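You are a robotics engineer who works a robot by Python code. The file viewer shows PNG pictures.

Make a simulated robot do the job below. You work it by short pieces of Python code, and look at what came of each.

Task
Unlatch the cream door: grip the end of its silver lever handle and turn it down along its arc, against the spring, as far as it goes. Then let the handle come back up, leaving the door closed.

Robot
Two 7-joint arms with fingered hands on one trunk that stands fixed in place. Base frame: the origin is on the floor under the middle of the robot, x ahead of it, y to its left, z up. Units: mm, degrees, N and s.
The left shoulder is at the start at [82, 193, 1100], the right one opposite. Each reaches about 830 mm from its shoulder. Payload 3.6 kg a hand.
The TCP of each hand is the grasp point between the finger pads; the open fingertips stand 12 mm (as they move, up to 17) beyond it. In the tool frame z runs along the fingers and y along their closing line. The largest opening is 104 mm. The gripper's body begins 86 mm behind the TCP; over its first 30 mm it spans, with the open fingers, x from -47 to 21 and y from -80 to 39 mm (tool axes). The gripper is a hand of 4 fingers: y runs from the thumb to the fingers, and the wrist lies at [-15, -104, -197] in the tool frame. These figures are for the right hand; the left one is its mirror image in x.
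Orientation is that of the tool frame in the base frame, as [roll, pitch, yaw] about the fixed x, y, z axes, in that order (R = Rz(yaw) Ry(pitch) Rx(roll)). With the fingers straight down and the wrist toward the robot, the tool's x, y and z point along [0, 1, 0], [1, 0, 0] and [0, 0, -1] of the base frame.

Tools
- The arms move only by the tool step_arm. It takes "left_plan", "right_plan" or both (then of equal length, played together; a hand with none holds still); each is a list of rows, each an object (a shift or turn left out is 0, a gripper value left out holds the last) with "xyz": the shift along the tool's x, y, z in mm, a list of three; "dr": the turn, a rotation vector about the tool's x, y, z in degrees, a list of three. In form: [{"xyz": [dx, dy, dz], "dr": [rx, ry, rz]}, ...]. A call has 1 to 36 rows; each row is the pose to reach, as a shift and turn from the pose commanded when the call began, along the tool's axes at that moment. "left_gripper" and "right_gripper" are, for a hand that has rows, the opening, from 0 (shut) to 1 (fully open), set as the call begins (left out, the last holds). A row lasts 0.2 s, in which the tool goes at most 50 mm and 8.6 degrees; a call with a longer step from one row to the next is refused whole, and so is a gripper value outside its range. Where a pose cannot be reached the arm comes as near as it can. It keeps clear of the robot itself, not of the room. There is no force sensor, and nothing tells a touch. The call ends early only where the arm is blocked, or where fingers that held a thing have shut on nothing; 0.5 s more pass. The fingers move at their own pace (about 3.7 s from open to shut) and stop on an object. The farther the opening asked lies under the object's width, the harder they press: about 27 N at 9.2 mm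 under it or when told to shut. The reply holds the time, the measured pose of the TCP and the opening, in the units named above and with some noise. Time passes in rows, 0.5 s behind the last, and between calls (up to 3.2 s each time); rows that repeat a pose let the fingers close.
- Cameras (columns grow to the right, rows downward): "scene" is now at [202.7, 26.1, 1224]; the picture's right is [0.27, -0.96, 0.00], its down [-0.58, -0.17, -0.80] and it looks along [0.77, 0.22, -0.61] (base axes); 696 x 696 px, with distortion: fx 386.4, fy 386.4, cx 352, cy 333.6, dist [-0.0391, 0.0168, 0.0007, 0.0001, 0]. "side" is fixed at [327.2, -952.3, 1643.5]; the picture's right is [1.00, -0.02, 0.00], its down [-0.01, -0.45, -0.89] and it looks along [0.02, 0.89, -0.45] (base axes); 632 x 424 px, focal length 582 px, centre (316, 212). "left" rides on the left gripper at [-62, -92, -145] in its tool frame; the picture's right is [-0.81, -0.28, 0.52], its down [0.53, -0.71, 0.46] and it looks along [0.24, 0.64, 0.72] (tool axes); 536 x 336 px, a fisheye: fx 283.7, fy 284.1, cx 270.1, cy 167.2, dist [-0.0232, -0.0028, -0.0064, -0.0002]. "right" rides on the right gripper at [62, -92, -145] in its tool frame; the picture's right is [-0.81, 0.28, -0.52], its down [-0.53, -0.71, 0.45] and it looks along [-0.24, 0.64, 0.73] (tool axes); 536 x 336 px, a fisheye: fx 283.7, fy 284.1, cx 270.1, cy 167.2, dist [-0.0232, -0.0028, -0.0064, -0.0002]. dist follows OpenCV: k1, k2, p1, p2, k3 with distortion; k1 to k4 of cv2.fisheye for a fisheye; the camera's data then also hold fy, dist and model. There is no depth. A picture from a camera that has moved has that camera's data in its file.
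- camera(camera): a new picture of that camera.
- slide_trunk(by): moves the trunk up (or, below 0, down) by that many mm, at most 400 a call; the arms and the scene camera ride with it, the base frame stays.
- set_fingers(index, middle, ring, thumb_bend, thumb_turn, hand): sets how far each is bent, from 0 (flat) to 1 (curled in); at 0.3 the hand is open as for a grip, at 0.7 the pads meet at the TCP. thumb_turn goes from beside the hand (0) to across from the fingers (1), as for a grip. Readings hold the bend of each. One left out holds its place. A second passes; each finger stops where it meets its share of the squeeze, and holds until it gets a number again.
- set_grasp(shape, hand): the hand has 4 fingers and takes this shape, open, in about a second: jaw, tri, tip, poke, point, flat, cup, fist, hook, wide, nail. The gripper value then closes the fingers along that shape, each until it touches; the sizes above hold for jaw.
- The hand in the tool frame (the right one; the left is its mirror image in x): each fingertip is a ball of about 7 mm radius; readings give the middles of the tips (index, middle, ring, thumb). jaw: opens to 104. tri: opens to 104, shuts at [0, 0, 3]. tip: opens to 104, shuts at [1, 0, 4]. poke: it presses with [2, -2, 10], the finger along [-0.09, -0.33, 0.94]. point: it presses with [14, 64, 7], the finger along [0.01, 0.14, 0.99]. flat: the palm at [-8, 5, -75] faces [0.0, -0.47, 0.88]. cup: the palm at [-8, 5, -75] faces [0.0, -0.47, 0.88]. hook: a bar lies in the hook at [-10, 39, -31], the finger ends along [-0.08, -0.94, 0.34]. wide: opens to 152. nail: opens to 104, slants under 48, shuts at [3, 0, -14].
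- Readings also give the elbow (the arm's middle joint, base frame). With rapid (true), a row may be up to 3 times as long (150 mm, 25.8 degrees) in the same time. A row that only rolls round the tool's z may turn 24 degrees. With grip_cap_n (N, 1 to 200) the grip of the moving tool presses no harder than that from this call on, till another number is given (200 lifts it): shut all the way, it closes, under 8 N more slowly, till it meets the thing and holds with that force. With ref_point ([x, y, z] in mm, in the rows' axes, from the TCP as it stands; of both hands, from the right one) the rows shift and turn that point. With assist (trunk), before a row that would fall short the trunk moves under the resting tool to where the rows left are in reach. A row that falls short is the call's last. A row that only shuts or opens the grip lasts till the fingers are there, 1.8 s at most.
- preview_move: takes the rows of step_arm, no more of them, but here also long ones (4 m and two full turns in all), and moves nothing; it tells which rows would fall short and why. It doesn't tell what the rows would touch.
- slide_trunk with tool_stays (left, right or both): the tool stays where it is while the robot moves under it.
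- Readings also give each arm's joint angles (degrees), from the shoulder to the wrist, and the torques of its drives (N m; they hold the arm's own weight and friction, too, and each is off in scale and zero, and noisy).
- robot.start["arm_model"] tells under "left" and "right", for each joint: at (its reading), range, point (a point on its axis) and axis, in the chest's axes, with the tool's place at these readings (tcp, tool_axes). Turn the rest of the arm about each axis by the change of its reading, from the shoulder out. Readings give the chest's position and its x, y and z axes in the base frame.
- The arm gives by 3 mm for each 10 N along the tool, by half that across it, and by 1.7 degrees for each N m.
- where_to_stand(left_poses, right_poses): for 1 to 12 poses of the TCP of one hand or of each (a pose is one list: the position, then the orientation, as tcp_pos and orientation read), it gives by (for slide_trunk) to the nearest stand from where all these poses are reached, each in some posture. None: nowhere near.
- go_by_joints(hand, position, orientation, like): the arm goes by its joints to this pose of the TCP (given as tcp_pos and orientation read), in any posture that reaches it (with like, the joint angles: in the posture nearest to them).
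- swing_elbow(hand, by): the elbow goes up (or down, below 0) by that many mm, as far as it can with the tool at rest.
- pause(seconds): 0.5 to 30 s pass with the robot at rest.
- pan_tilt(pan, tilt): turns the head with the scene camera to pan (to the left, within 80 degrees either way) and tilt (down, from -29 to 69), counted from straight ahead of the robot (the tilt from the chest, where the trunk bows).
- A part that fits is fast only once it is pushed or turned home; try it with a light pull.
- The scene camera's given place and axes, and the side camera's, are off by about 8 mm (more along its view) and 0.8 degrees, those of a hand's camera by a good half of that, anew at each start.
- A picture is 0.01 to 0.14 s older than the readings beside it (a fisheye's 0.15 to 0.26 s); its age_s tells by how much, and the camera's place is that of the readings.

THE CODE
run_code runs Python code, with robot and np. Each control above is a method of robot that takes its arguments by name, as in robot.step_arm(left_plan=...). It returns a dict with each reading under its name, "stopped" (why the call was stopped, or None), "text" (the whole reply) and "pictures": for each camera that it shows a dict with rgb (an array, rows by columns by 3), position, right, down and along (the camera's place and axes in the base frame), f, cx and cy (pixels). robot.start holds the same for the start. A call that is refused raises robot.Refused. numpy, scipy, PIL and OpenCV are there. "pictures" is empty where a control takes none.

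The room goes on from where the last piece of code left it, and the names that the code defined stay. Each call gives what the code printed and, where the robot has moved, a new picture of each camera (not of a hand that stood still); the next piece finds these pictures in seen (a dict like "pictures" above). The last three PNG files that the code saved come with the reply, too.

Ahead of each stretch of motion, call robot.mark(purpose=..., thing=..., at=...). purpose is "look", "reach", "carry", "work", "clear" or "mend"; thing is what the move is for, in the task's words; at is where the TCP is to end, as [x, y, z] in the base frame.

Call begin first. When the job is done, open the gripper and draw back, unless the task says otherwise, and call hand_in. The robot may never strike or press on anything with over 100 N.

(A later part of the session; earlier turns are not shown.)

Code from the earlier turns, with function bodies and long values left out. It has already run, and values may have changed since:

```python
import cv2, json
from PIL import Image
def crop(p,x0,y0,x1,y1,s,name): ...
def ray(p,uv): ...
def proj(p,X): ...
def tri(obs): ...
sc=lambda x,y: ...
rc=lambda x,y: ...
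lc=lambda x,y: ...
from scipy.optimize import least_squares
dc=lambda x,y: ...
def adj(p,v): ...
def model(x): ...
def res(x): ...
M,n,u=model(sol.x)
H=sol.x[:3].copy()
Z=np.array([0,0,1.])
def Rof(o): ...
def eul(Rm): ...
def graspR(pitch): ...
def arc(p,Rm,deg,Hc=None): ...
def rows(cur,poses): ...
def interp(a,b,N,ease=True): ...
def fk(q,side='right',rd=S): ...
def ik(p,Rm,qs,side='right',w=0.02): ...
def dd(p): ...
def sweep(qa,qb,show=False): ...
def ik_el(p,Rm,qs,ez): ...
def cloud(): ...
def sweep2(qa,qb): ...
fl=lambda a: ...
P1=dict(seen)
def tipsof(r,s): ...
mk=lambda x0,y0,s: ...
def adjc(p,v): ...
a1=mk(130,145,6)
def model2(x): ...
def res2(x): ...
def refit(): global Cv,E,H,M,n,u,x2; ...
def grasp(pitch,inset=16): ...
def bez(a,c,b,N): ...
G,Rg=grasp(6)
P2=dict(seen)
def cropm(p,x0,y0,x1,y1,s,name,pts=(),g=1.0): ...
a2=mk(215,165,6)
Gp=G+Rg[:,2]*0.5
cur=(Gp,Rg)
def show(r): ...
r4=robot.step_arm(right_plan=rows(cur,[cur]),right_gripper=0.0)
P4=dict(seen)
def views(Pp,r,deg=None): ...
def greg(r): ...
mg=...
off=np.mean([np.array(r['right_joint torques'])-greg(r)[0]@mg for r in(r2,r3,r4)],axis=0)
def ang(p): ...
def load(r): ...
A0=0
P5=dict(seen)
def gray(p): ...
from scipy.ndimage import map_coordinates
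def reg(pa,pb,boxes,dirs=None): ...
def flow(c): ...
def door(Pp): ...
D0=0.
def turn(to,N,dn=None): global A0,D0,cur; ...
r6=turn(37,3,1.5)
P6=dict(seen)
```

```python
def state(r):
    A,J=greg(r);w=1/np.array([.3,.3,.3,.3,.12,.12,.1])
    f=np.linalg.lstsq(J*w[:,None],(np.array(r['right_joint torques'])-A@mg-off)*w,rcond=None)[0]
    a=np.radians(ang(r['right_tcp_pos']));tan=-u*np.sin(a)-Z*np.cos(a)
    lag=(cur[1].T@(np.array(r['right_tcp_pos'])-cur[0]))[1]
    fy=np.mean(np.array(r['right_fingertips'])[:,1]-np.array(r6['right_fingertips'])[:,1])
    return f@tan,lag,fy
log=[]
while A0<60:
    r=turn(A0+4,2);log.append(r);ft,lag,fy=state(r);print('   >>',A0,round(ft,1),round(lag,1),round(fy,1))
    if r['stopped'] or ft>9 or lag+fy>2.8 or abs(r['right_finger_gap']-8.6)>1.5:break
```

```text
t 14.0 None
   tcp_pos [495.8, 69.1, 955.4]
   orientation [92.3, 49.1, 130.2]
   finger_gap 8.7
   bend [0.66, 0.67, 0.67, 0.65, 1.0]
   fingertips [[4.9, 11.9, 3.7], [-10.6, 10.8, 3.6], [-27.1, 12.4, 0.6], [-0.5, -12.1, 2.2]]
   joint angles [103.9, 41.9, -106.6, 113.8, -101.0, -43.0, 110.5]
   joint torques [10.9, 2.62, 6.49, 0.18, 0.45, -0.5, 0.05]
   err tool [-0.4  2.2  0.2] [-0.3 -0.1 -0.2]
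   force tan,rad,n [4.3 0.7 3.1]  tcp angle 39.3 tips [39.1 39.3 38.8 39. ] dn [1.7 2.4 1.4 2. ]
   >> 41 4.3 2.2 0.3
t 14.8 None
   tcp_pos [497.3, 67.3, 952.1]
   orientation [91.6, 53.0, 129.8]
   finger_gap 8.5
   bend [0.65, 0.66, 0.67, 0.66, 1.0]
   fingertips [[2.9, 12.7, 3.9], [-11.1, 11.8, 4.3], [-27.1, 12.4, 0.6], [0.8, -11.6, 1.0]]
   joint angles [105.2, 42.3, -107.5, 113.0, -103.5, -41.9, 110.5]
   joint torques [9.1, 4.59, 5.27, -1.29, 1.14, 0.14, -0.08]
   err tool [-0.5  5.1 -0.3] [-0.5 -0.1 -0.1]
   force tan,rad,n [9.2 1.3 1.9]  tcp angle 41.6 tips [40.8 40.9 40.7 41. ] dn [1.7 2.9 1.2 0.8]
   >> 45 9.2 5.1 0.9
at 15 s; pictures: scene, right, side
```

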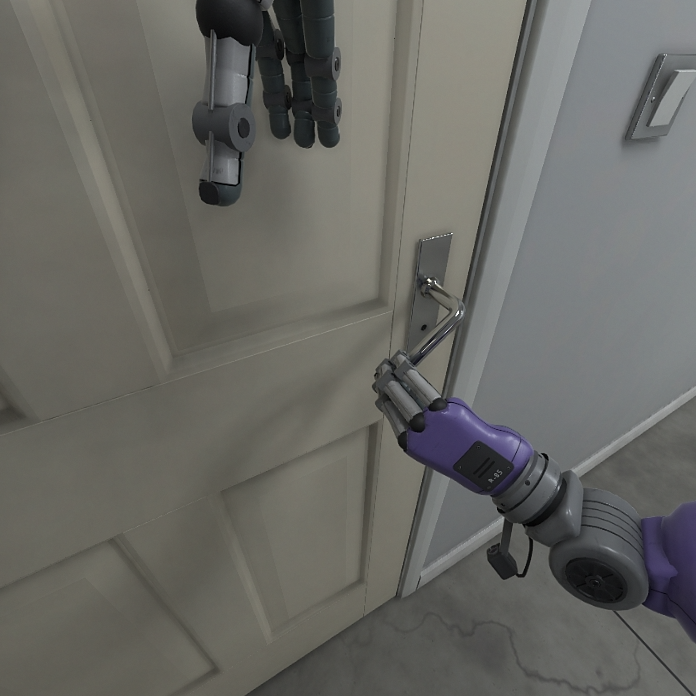

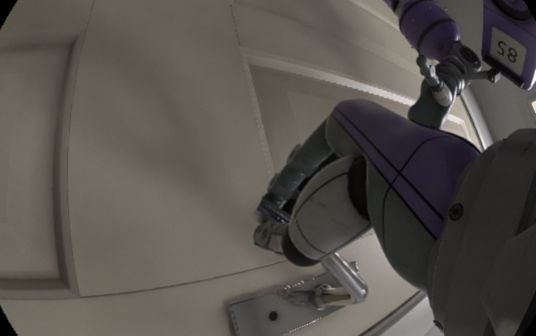

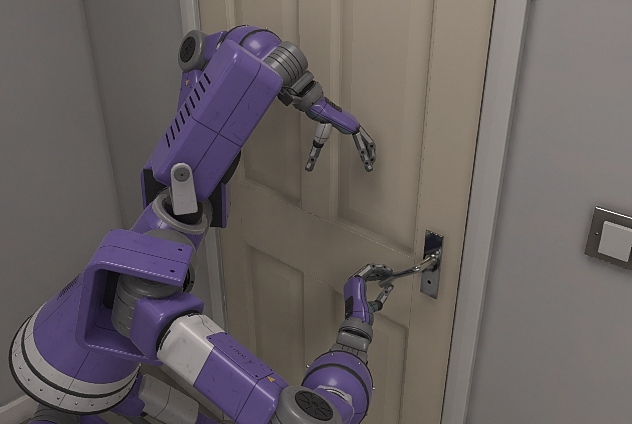

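```python
P7=dict(seen);r7=log[-1];door(P7)
r8=turn(47.5,1);print(state(r8))
```

```text
door shift along n: side [-0.22] scene [-1.81] bg [-0.58  1.75]
t 15.5 None
   tcp_pos [502.0, 65.8, 949.0]
   orientation [91.5, 55.4, 129.5]
   finger_gap 9.0
   bend [0.69, 0.71, 0.7, 0.67, 1.0]
   fingertips [[2.3, 10.1, 3.2], [-10.5, 4.4, 0.4], [-26.7, 8.1, -2.2], [1.5, 0.1, -1.8]]
   joint angles [106.9, 42.2, -109.1, 112.5, -103.4, -41.8, 109.3]
   joint torques [9.36, 4.41, 5.03, -0.08, 0.44, -0.05, -0.14]
   err tool [-1.1  4.2  2.1] [-0.2 -0.1 -0. ]
   force tan,rad,n [ 7.1  1.9 -2.8]  tcp angle 44.7 tips [45.  48.3 46.8 37.3] dn [3.  0.6 0.3 1.4]
(np.float64(7.132600445414947), np.float64(4.218030774623022), np.float64(0.24999999999999956))
at 16 s; pictures: scene, right, side
```

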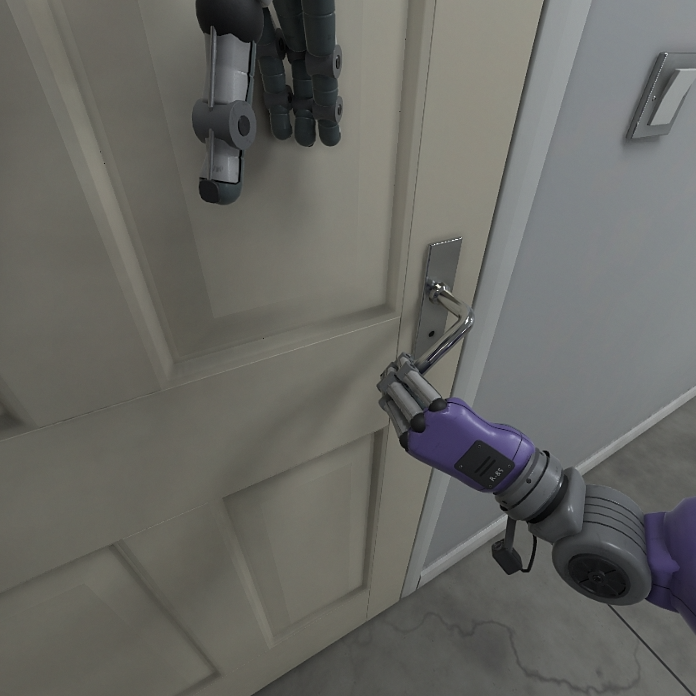

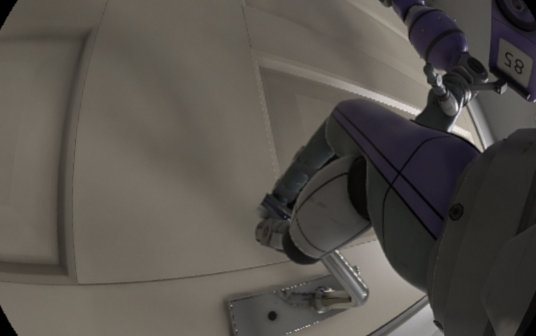

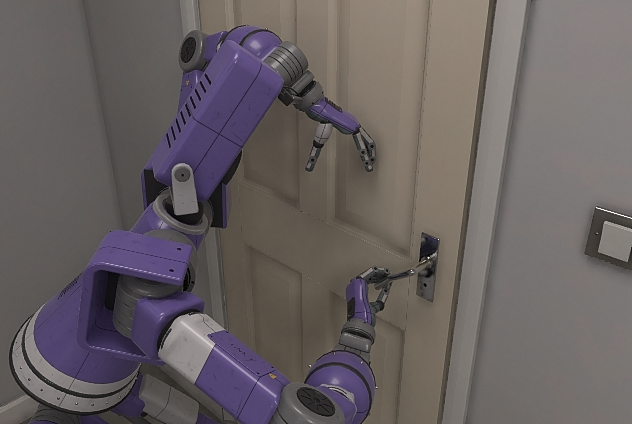

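```python
P8=dict(seen);door(P8)
def multi(Ps,cam,box,s,name,degs):
    ims=[]
    for Pp,dg in zip(Ps,degs):
        c=adjc(Pp[cam],E[cam]);pts=np.array([arc(M[k],np.eye(3),dg)[0] for k in('end','mid','elbow')]+[M['key']])
        cropm(c,*box,s,'/tmp/t.jpg',proj(c,pts),.7);ims.append(np.array(Image.open('/tmp/t.jpg')))
    Image.fromarray(np.hstack(ims)).save(name)
multi([P7,P8],'side',(365,240,445,310),9,'a.png',[40,40])
multi([P7,P8],'scene',(390,290,475,385),8,'b.png',[40,40])
multi([P7,P8],'right',(235,170,385,320),5,'c.png',[40,40])
```

```text
door shift along n: side [-13.78] scene [-14.81] bg [0.45 0.68]
at 16 s; pictures: a.png, b.png, c.png
```

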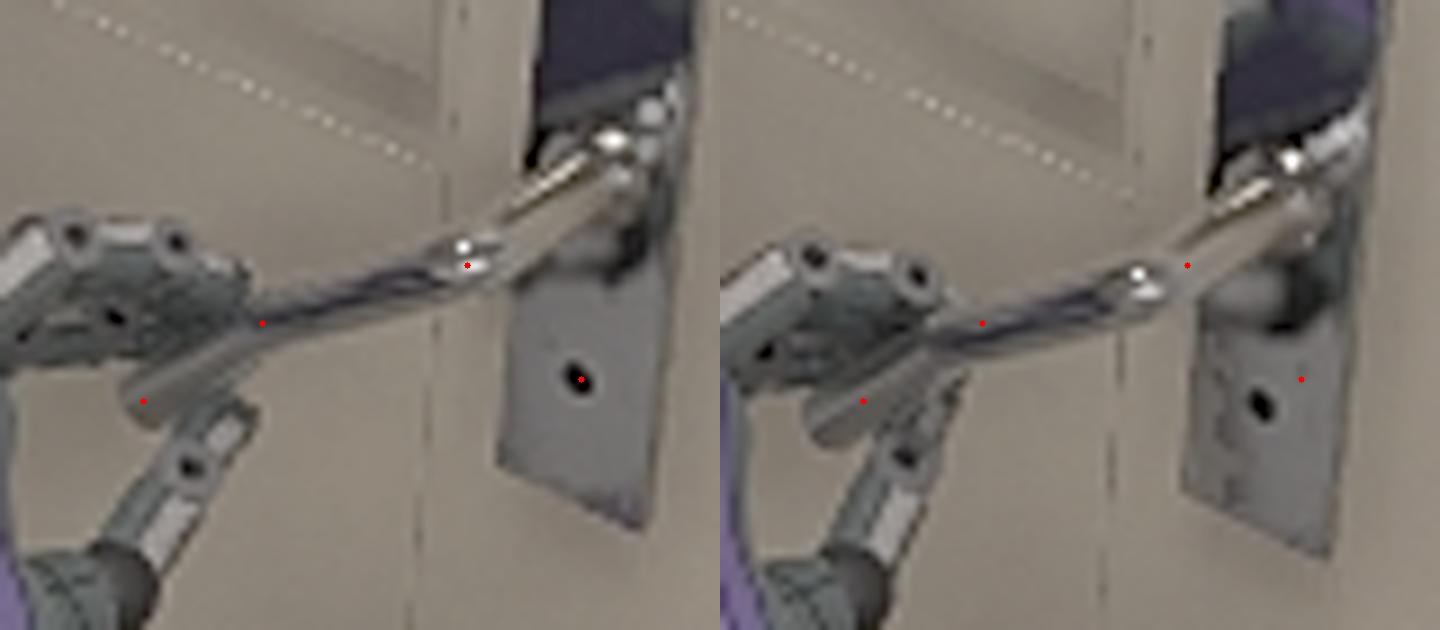

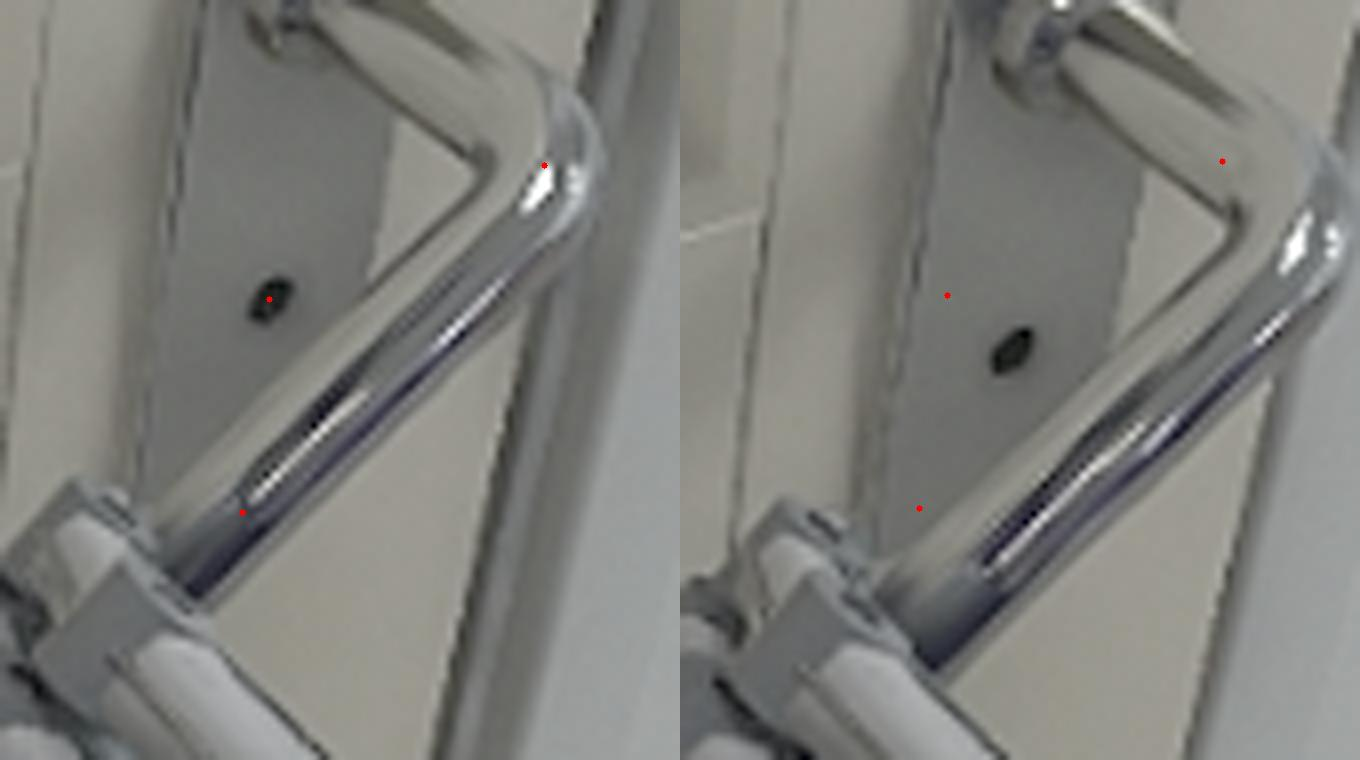

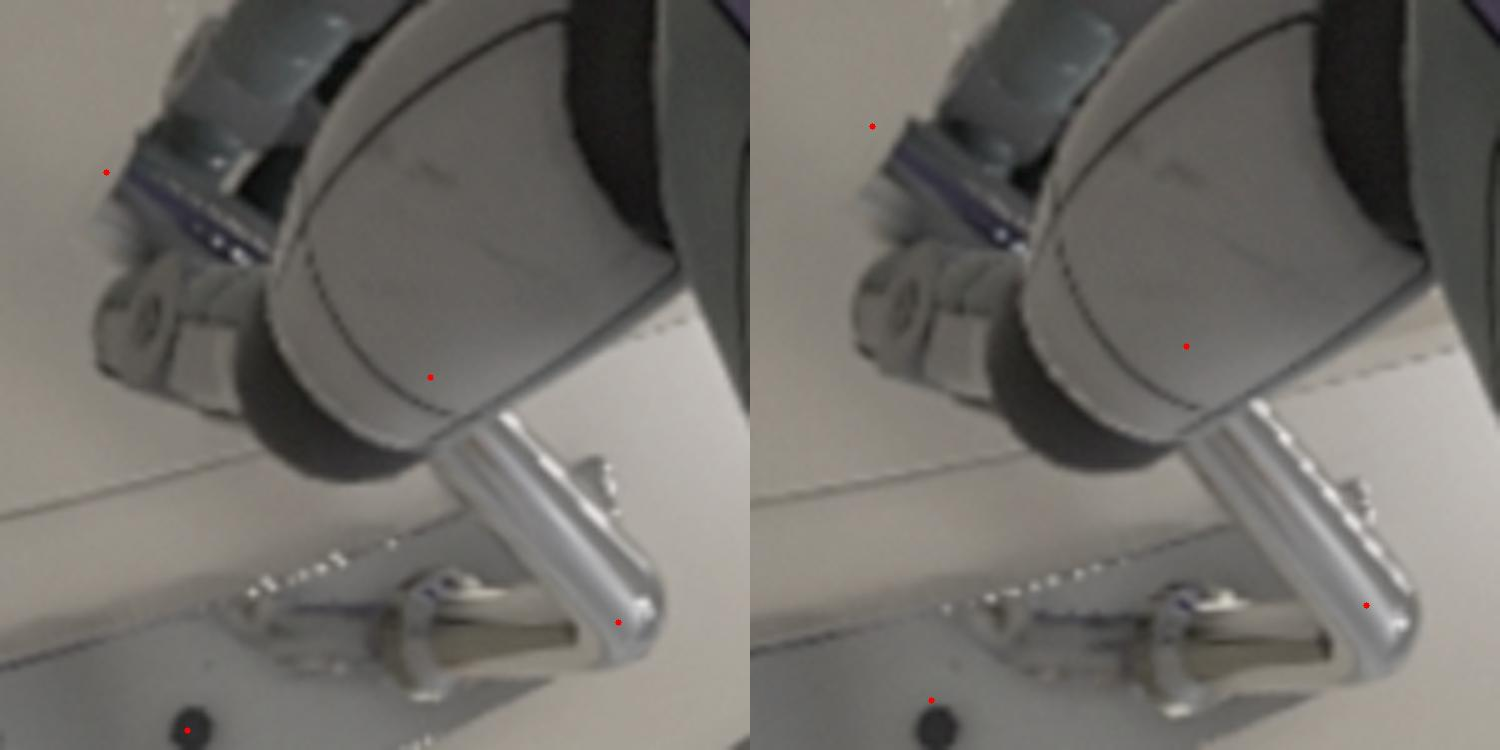

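```python
def snap():
    o={}
    for c in('scene','side','right'):
        r=robot.camera(camera=c);o[c]=r['pictures'][c]
    return o,r
P9,r9=snap();door(P9);print(r9['text'][:300])
def lever_in_tool(r,deg,d):
    Rm=Rof(r['right_orientation']);t=np.array(r['right_tcp_pos'])
    return [np.round(Rm.T@(arc(M[k],np.eye(3),deg)[0]+n*d-t),1) for k in('end','mid')]
print(lever_in_tool(r4,0,-.7),lever_in_tool(r7,40.3,-.3),lever_in_tool(r8,40.3,-12.3))
multi([P8,P9],'side',(345,245,425,315),9,'a.png',[40,40])
```

```text
door shift along n: side [-13.77] scene [-14.81] bg [0.45 0.67]
taken
[array([15.5,  0.6, -0.6]), array([-39.5,   0.6,  -4.1])] [array([14.9,  4. , -1.9]), array([-40. ,  -0.3,  -4.9])] [array([ 13.9,   8.5, -16.7]), array([-40.8,   1.9, -19.4])]
at 16 s; pictures: a.png
```

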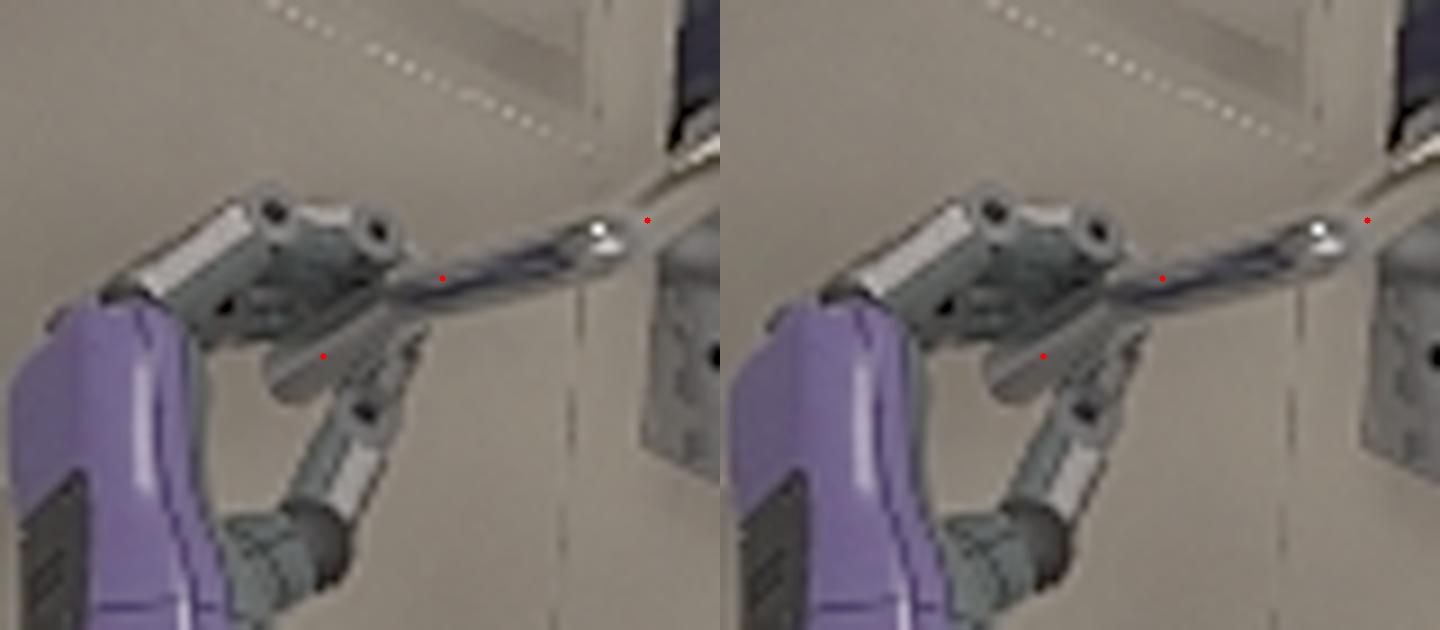

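```python
def push(dn,N,to=None):
    global cur,D0,A0
    to=A0 if to is None else to
    ts=np.arange(1,N+1)/N;ts=0.5*ts+0.5*ts*ts*(3-2*ts)
    path=[arc(Gp+n*(D0+(dn-D0)*t),Rg,A0+(to-A0)*t) for t in ts]
    robot.mark(purpose='mend',thing='cream door',at=fl(path[-1][0]))
    r=robot.step_arm(right_plan=rows(cur,path));cur=path[-1];D0=dn;A0=to;show(r);load(r);return r
r10=push(15.0,7)
P10,_=snap();door(P10)
multi([P9,P10],'side',(355,235,445,315),8,'a.png',[40,40])
multi([P9,P10],'right',(235,170,385,320),5,'c.png',[40,40])
```

```text
t 17.4 None
   tcp_pos [510.7, 72.6, 948.8]
   orientation [91.8, 55.1, 129.4]
   finger_gap 3.2
   bend [0.68, 0.73, 0.71, 0.71, 1.0]
   fingertips [[5.1, 10.5, 4.0], [-10.4, -0.1, 0.8], [-26.9, 4.0, -1.7], [2.8, 2.9, -1.4]]
   joint angles [106.9, 40.5, -108.5, 110.5, -103.1, -41.6, 110.2]
   joint torques [10.36, 2.11, 6.06, 0.24, 0.29, -0.09, -0.23]
   err tool [-1.8  2.8 -0.2] [ 0.2 -0.2  0.3]
   force tan,rad,n [4.3 2.9 2.5]  tcp angle 45.3 tips [45.8 51.9 50.6 36.5] dn [15.1 11.5 11.4 13.1]
door shift along n: side [-6.94] scene [-7.88] bg [-0.33  0.8 ]
at 17 s; pictures: scene, right, side, a.png, c.png
```

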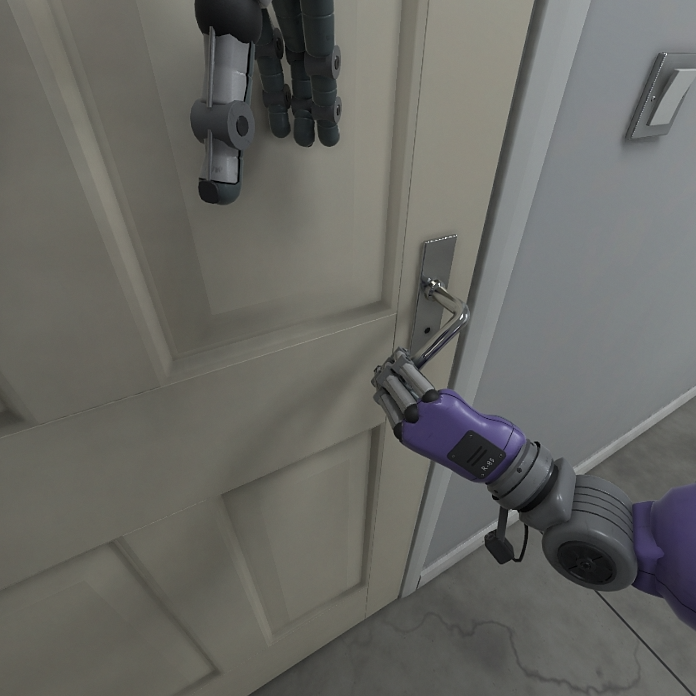

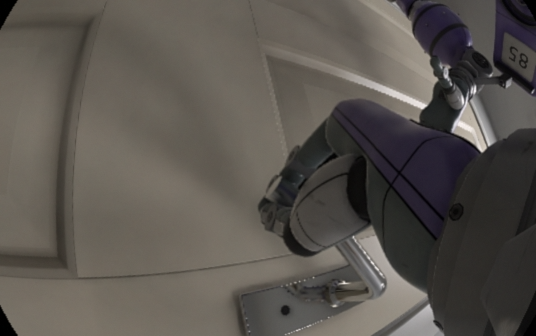

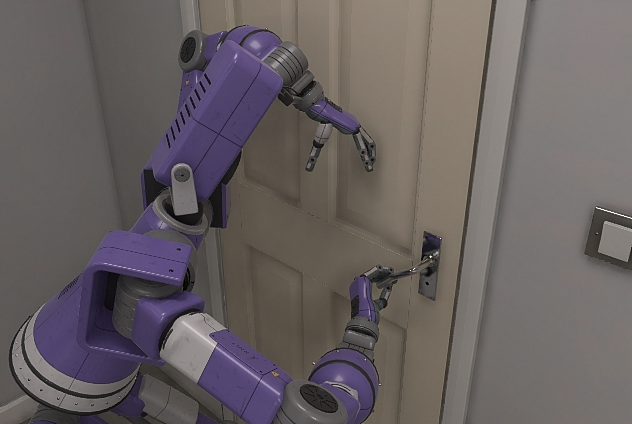

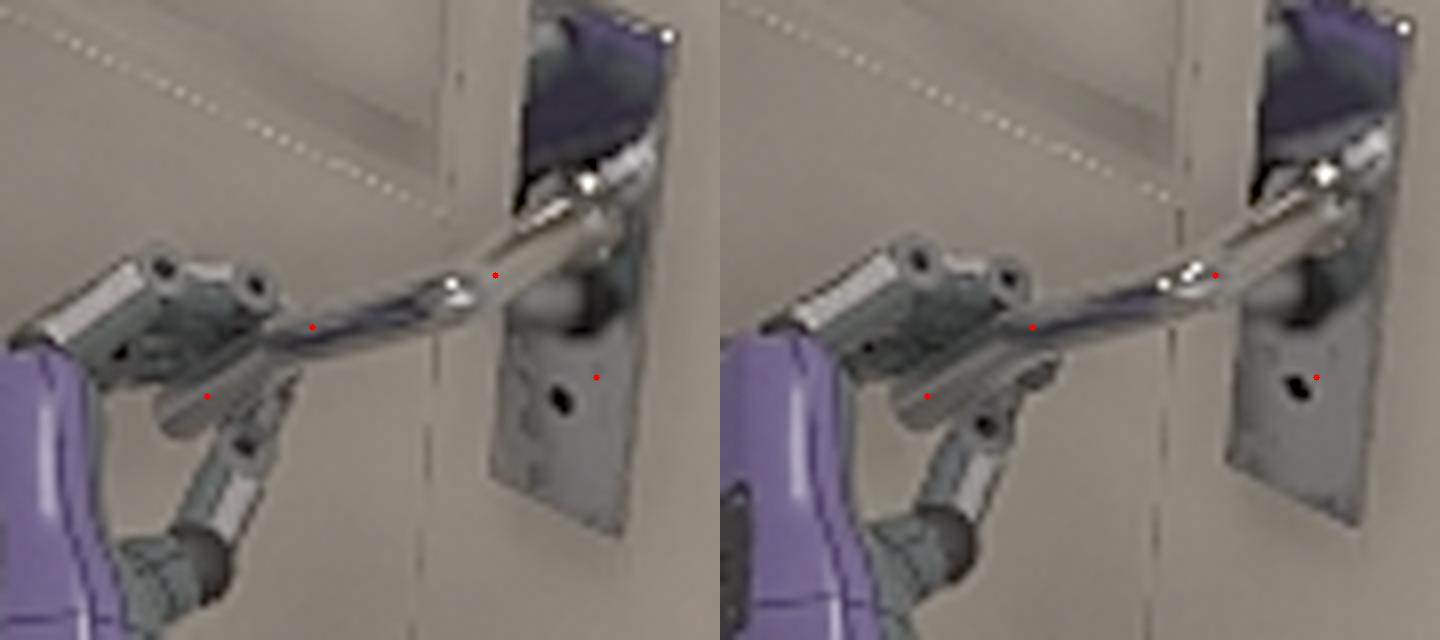

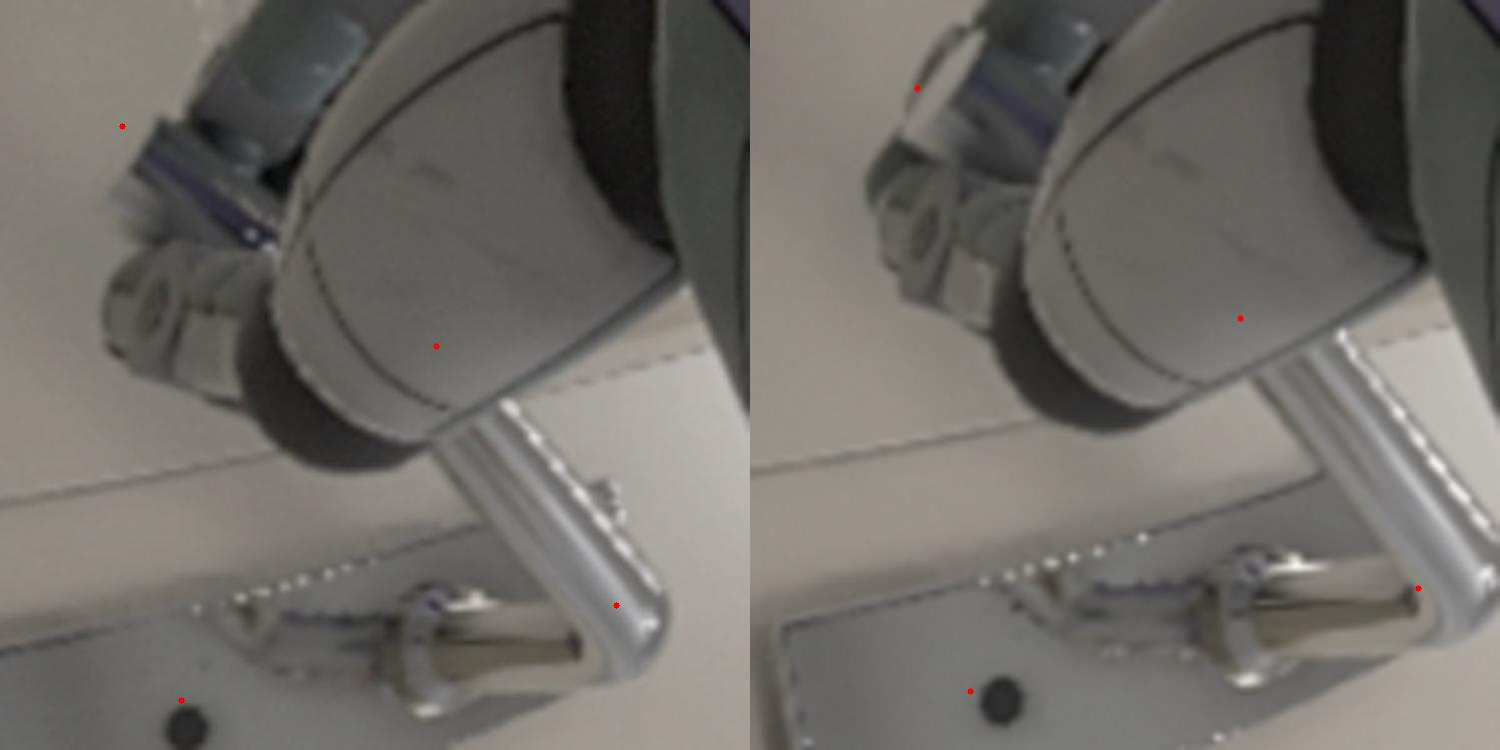

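```python
r11=push(24.0,6,48.0)
P11,_=snap();door(P11)
multi([P10,P11],'side',(355,235,445,315),8,'a.png',[40,40])
multi([P10,P11],'right',(235,170,405,320),4,'c.png',[40,40])
print('tips to plate plane',np.round((H-tipsof(r11,'right'))@n-7,1))
```

```text
t 19.1 None
   tcp_pos [518.2, 77.5, 946.3]
   orientation [92.0, 55.7, 129.6]
   finger_gap 2.3
   bend [0.68, 0.73, 0.71, 0.71, 1.0]
   fingertips [[5.5, 8.9, 4.1], [-10.4, -0.1, 0.8], [-26.8, 5.1, -1.7], [1.8, 4.1, -2.8]]
   joint angles [106.9, 39.0, -108.3, 108.4, -103.2, -41.2, 110.7]
   joint torques [11.43, 2.23, 6.55, 0.9, 0.28, -0.26, -0.19]
   err tool [-0.9  0.7 -0.3] [ 0.2 -0.   0.2]
   force tan,rad,n [3.3 2.1 1.6]  tcp angle 47.0 tips [48.4 53.8 52.  37.4] dn [23.8 20.4 20.4 20.6]
door shift along n: side [-6.71] scene [-7.76] bg [-0.33  0.74]
tips to plate plane [14.8 19.9 22.6 22.4]
at 19 s; pictures: scene, right, side, a.png, c.png
```

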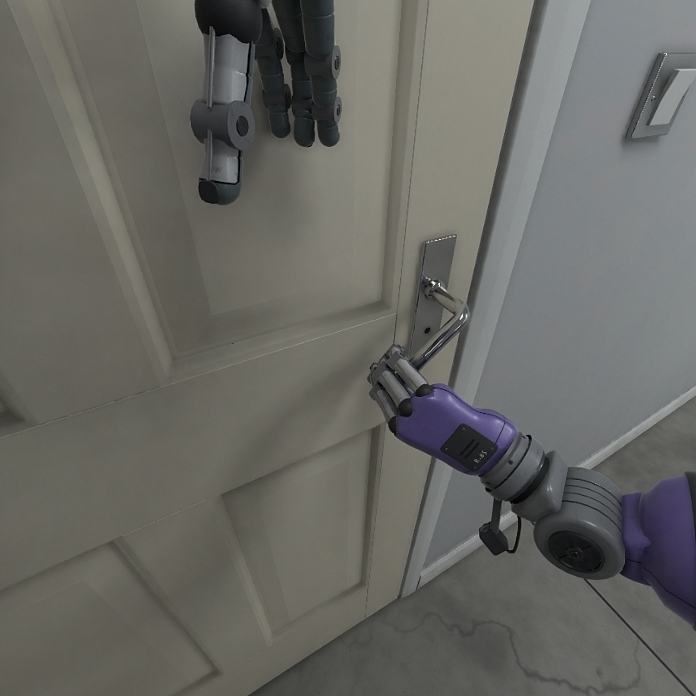

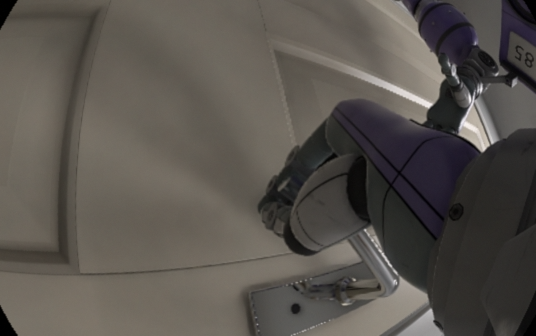

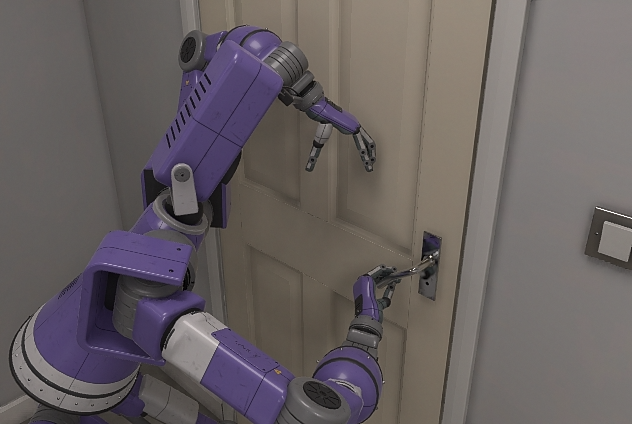

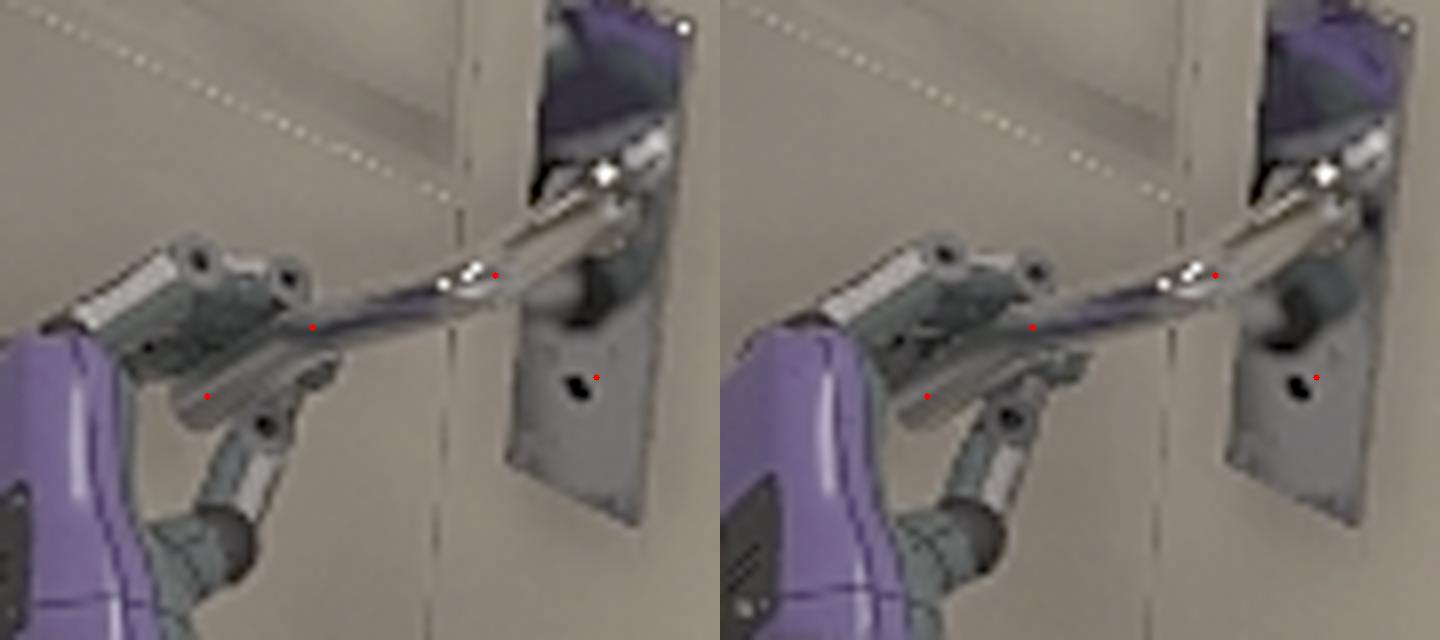

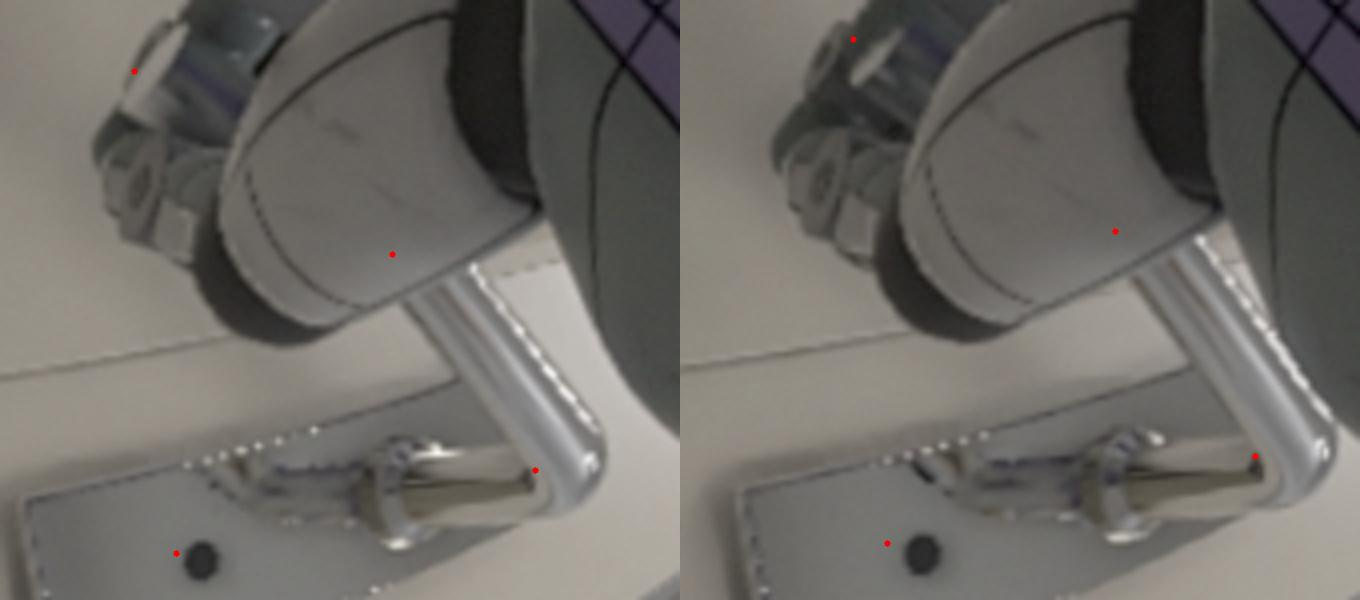

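```python
c4=adjc(P4['right'],E['right'])
X,e=tri([(Cv['scene'],sc(311,541)),(Cv['r1'],a1(372,435)),(Cv['right'],rc(441,446)),(Cv['left'],lc(268,548)),(Cv['r2'],a2(250,757)),(c4,mk(230,160,6)(280,770))])
print(X,e,'face behind plate',(X-H)@n,'u',(X-H)@u)
T=tipsof(r11,'right');print(np.round(np.c_[(T-H)@u,T[:,2]-H[2],(X-T)@n-7],1))
print(lever_in_tool(r10,40.3,-6.2),lever_in_tool(r11,40.3,-6))
o,d=ray(Cv['scene'],(383,420));print('rail bottom',o+d*((X-o)@n)/(d@n))
print(robot.preview_move(right_plan=rows(cur,[arc(Gp+n*43,Rg,a) for a in(51,44,36,28,20,12,6)]))['text'])
```

```text
[557.3062705   84.31914498 999.8090011 ] [array([ 0.7, -0.8]), array([-0.1,  0.2]), array([-0.1,  0.2]), array([-0.4,  0.7]), array([ 1.1, -0. ]), array([-0.7,  0.4])] face behind plate 5.482270995162128 u 43.30086962813084
[[ 75.8 -72.6  20.3]
 [ 59.9 -64.5  25.3]
 [ 55.3 -48.   28.1]
 [ 70.6 -72.2  27.9]]
[array([ 14.2,   9. , -21.7]), array([-40.5,   2.6, -24.4])] [array([ 12.7,  11. , -30.5]), array([-42. ,   4.1, -33.2])]
rail bottom [557.73276913  83.88725725 815.27882972]
every row is in reach
right fingertips at the last pose, as now bent (base frame): [[507.0, 123.0, 1015.0], [515.0, 107.0, 1010.0], [525.0, 95.0, 1020.0], [505.0, 115.0, 1012.0]]
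at 19 s; pictures: scene, side
```

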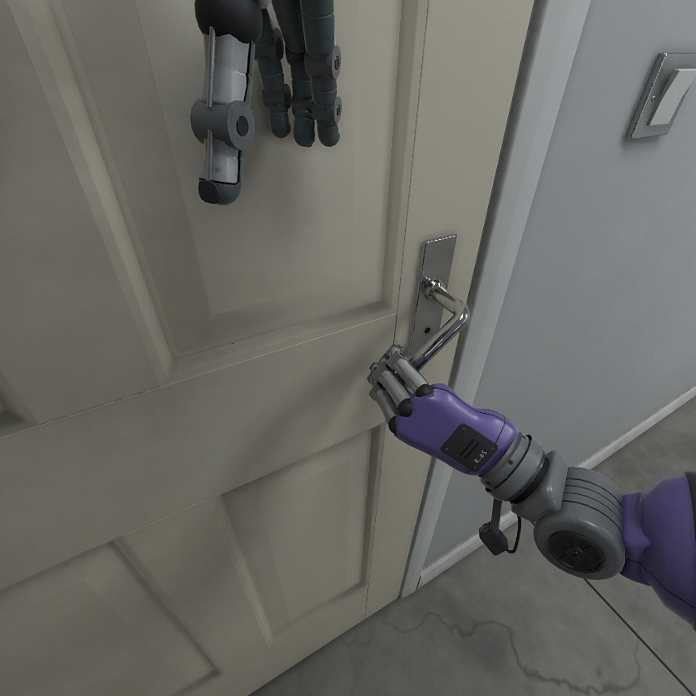

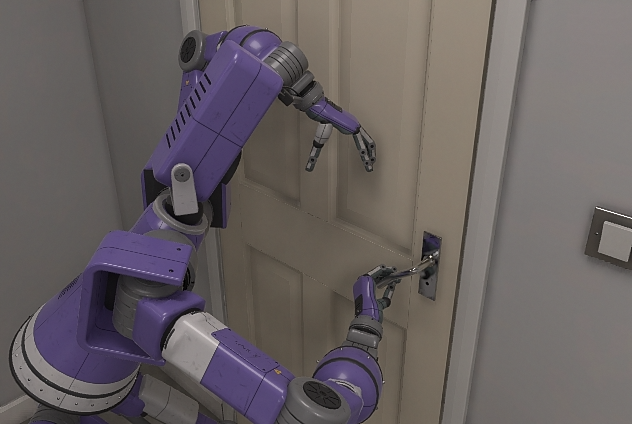

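```python
XF=X.copy()
r12=push(44.0,7,51.5)
P12,_=snap();door(P12)
multi([P11,P12],'side',(355,235,445,315),8,'a.png',[40,40])
multi([P11,P12],'right',(235,150,425,330),4,'c.png',[40,40])
print('tips to face',np.round((XF-tipsof(r12,'right'))@n-7,1))
```

```text
t 21.0 None
   tcp_pos [529.6, 89.6, 943.5]
   orientation [91.5, 59.0, 129.4]
   finger_gap 3.7
   bend [0.7, 0.71, 0.72, 0.69, 1.0]
   fingertips [[5.2, 7.0, 3.7], [-10.1, 2.8, 2.4], [-27.0, 3.4, -2.1], [0.2, 2.2, -3.4]]
   joint angles [107.8, 36.2, -108.1, 104.7, -104.4, -39.7, 110.9]
   joint torques [12.38, 5.72, 7.36, -3.01, 1.27, -0.28, -0.4]
   err tool [ 0.6  5.4 -4.2] [0.1 0.2 0.4]
   force tan,rad,n [ 9.4 -2.1  4.2]  tcp angle 47.9 tips [50.4 52.7 53.4 39.1] dn [39.8 38.9 36.4 36.3]
door shift along n: side [0.07] scene [-1.5] bg [-0.57  1.39]
tips to face [ 4.4  6.8 12.  12.1]
at 21 s; pictures: scene, right, side, a.png, c.png
```

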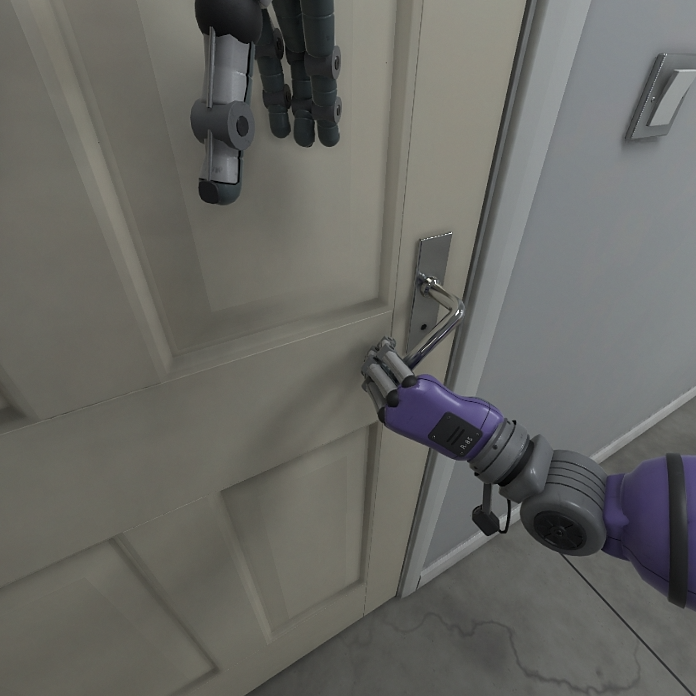

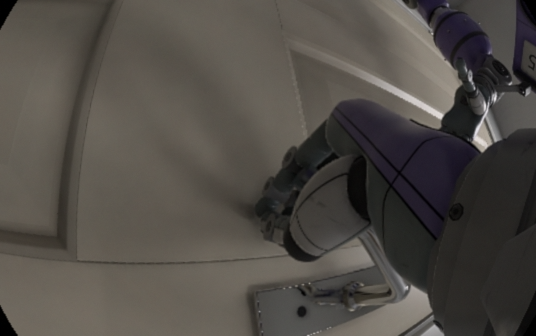

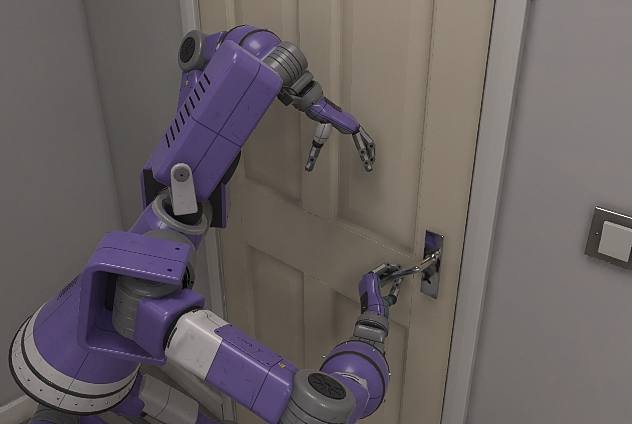

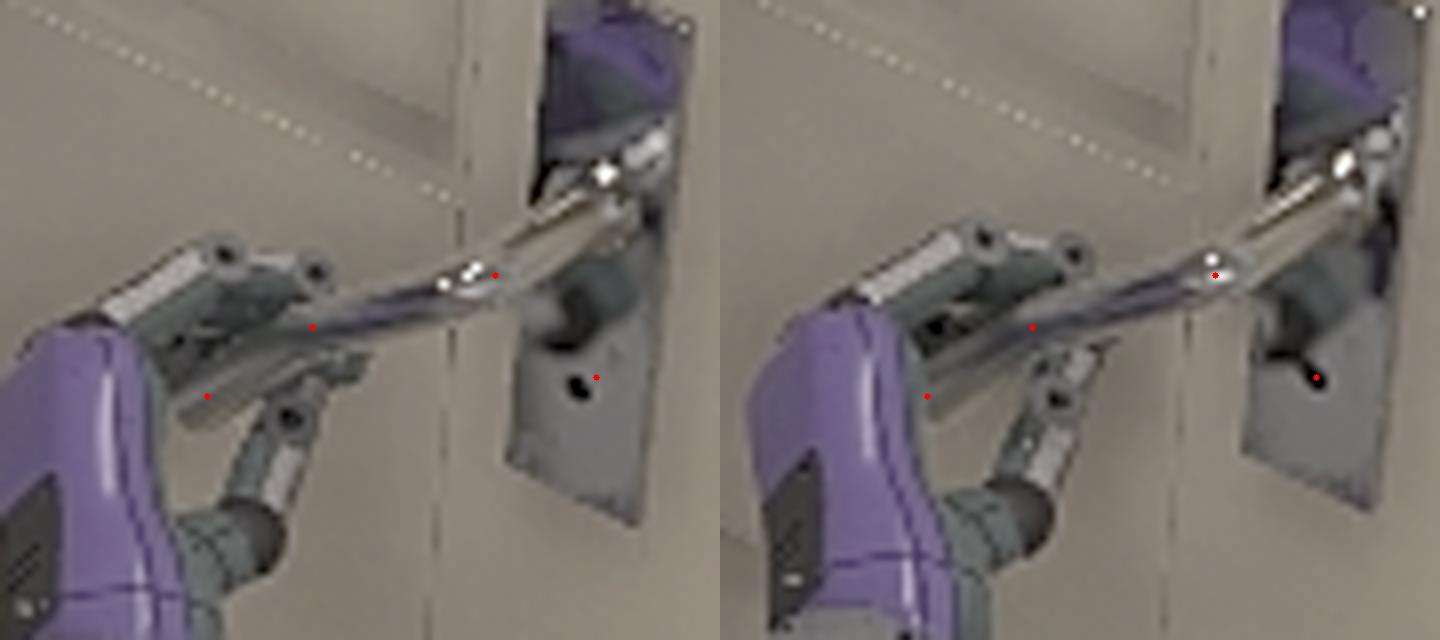

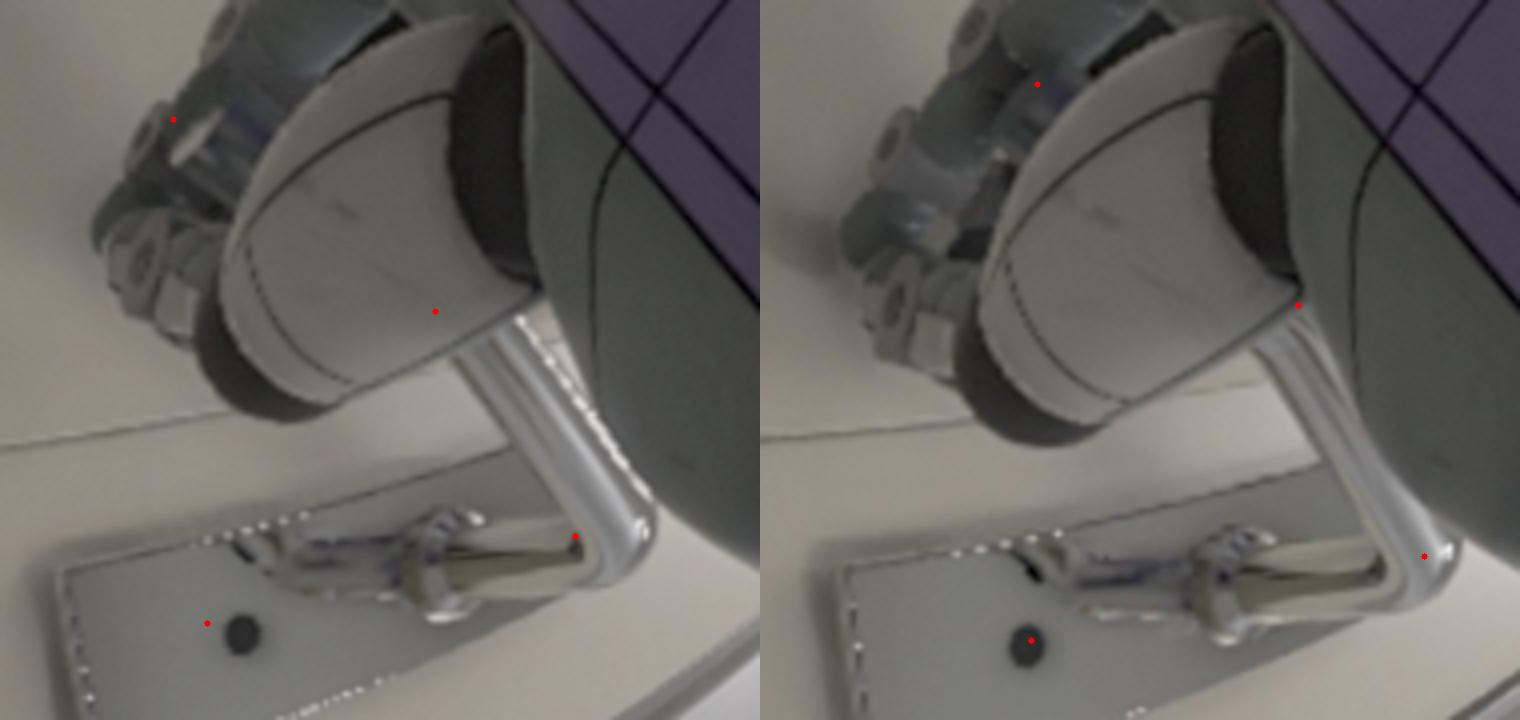

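```python
r13=turn(3.0,12,42.5)
P13,_=snap();door(P13)
multi([P1,P13],'side',(355,220,445,305),8,'a.png',[0,0])
multi([P12,P13],'right',(235,150,425,330),4,'c.png',[40,0])
print('tips to face',np.round((XF-tipsof(r13,'right'))@n-7,1),lever_in_tool(r13,0,0))
```

```text
t 23.9 None
   tcp_pos [508.3, 114.3, 1012.5]
   orientation [95.6, 10.8, 131.9]
   finger_gap 2.3
   bend [0.71, 0.71, 0.72, 0.69, 1.0]
   fingertips [[6.7, 3.2, 2.5], [-11.3, 3.9, 3.1], [-27.1, -1.0, -1.7], [-2.3, 1.1, -1.4]]
   joint angles [96.8, 31.3, -94.4, 115.9, -75.0, -51.8, 115.5]
   joint torques [11.94, 1.11, 8.38, 3.19, -0.54, -0.56, -0.15]
   err tool [ 0.2 -0.8  0.1] [0.2 0.1 0.2]
   force tan,rad,n [-0.  -0.1 -0.2]  tcp angle 3.1 tips [ 7.4  7.5 13.1 -5.2] dn [40.4 41.9 38.6 40.3]
door shift along n: side [-0.04] scene [-0.43] bg [-0.31  0.62]
tips to face [3.7 3.8 9.9 8.2] [array([ 12.9,   2.1, -42.4]), array([-42.1,  -0.3, -45.8])]
at 24 s; pictures: scene, right, side, a.png, c.png
```

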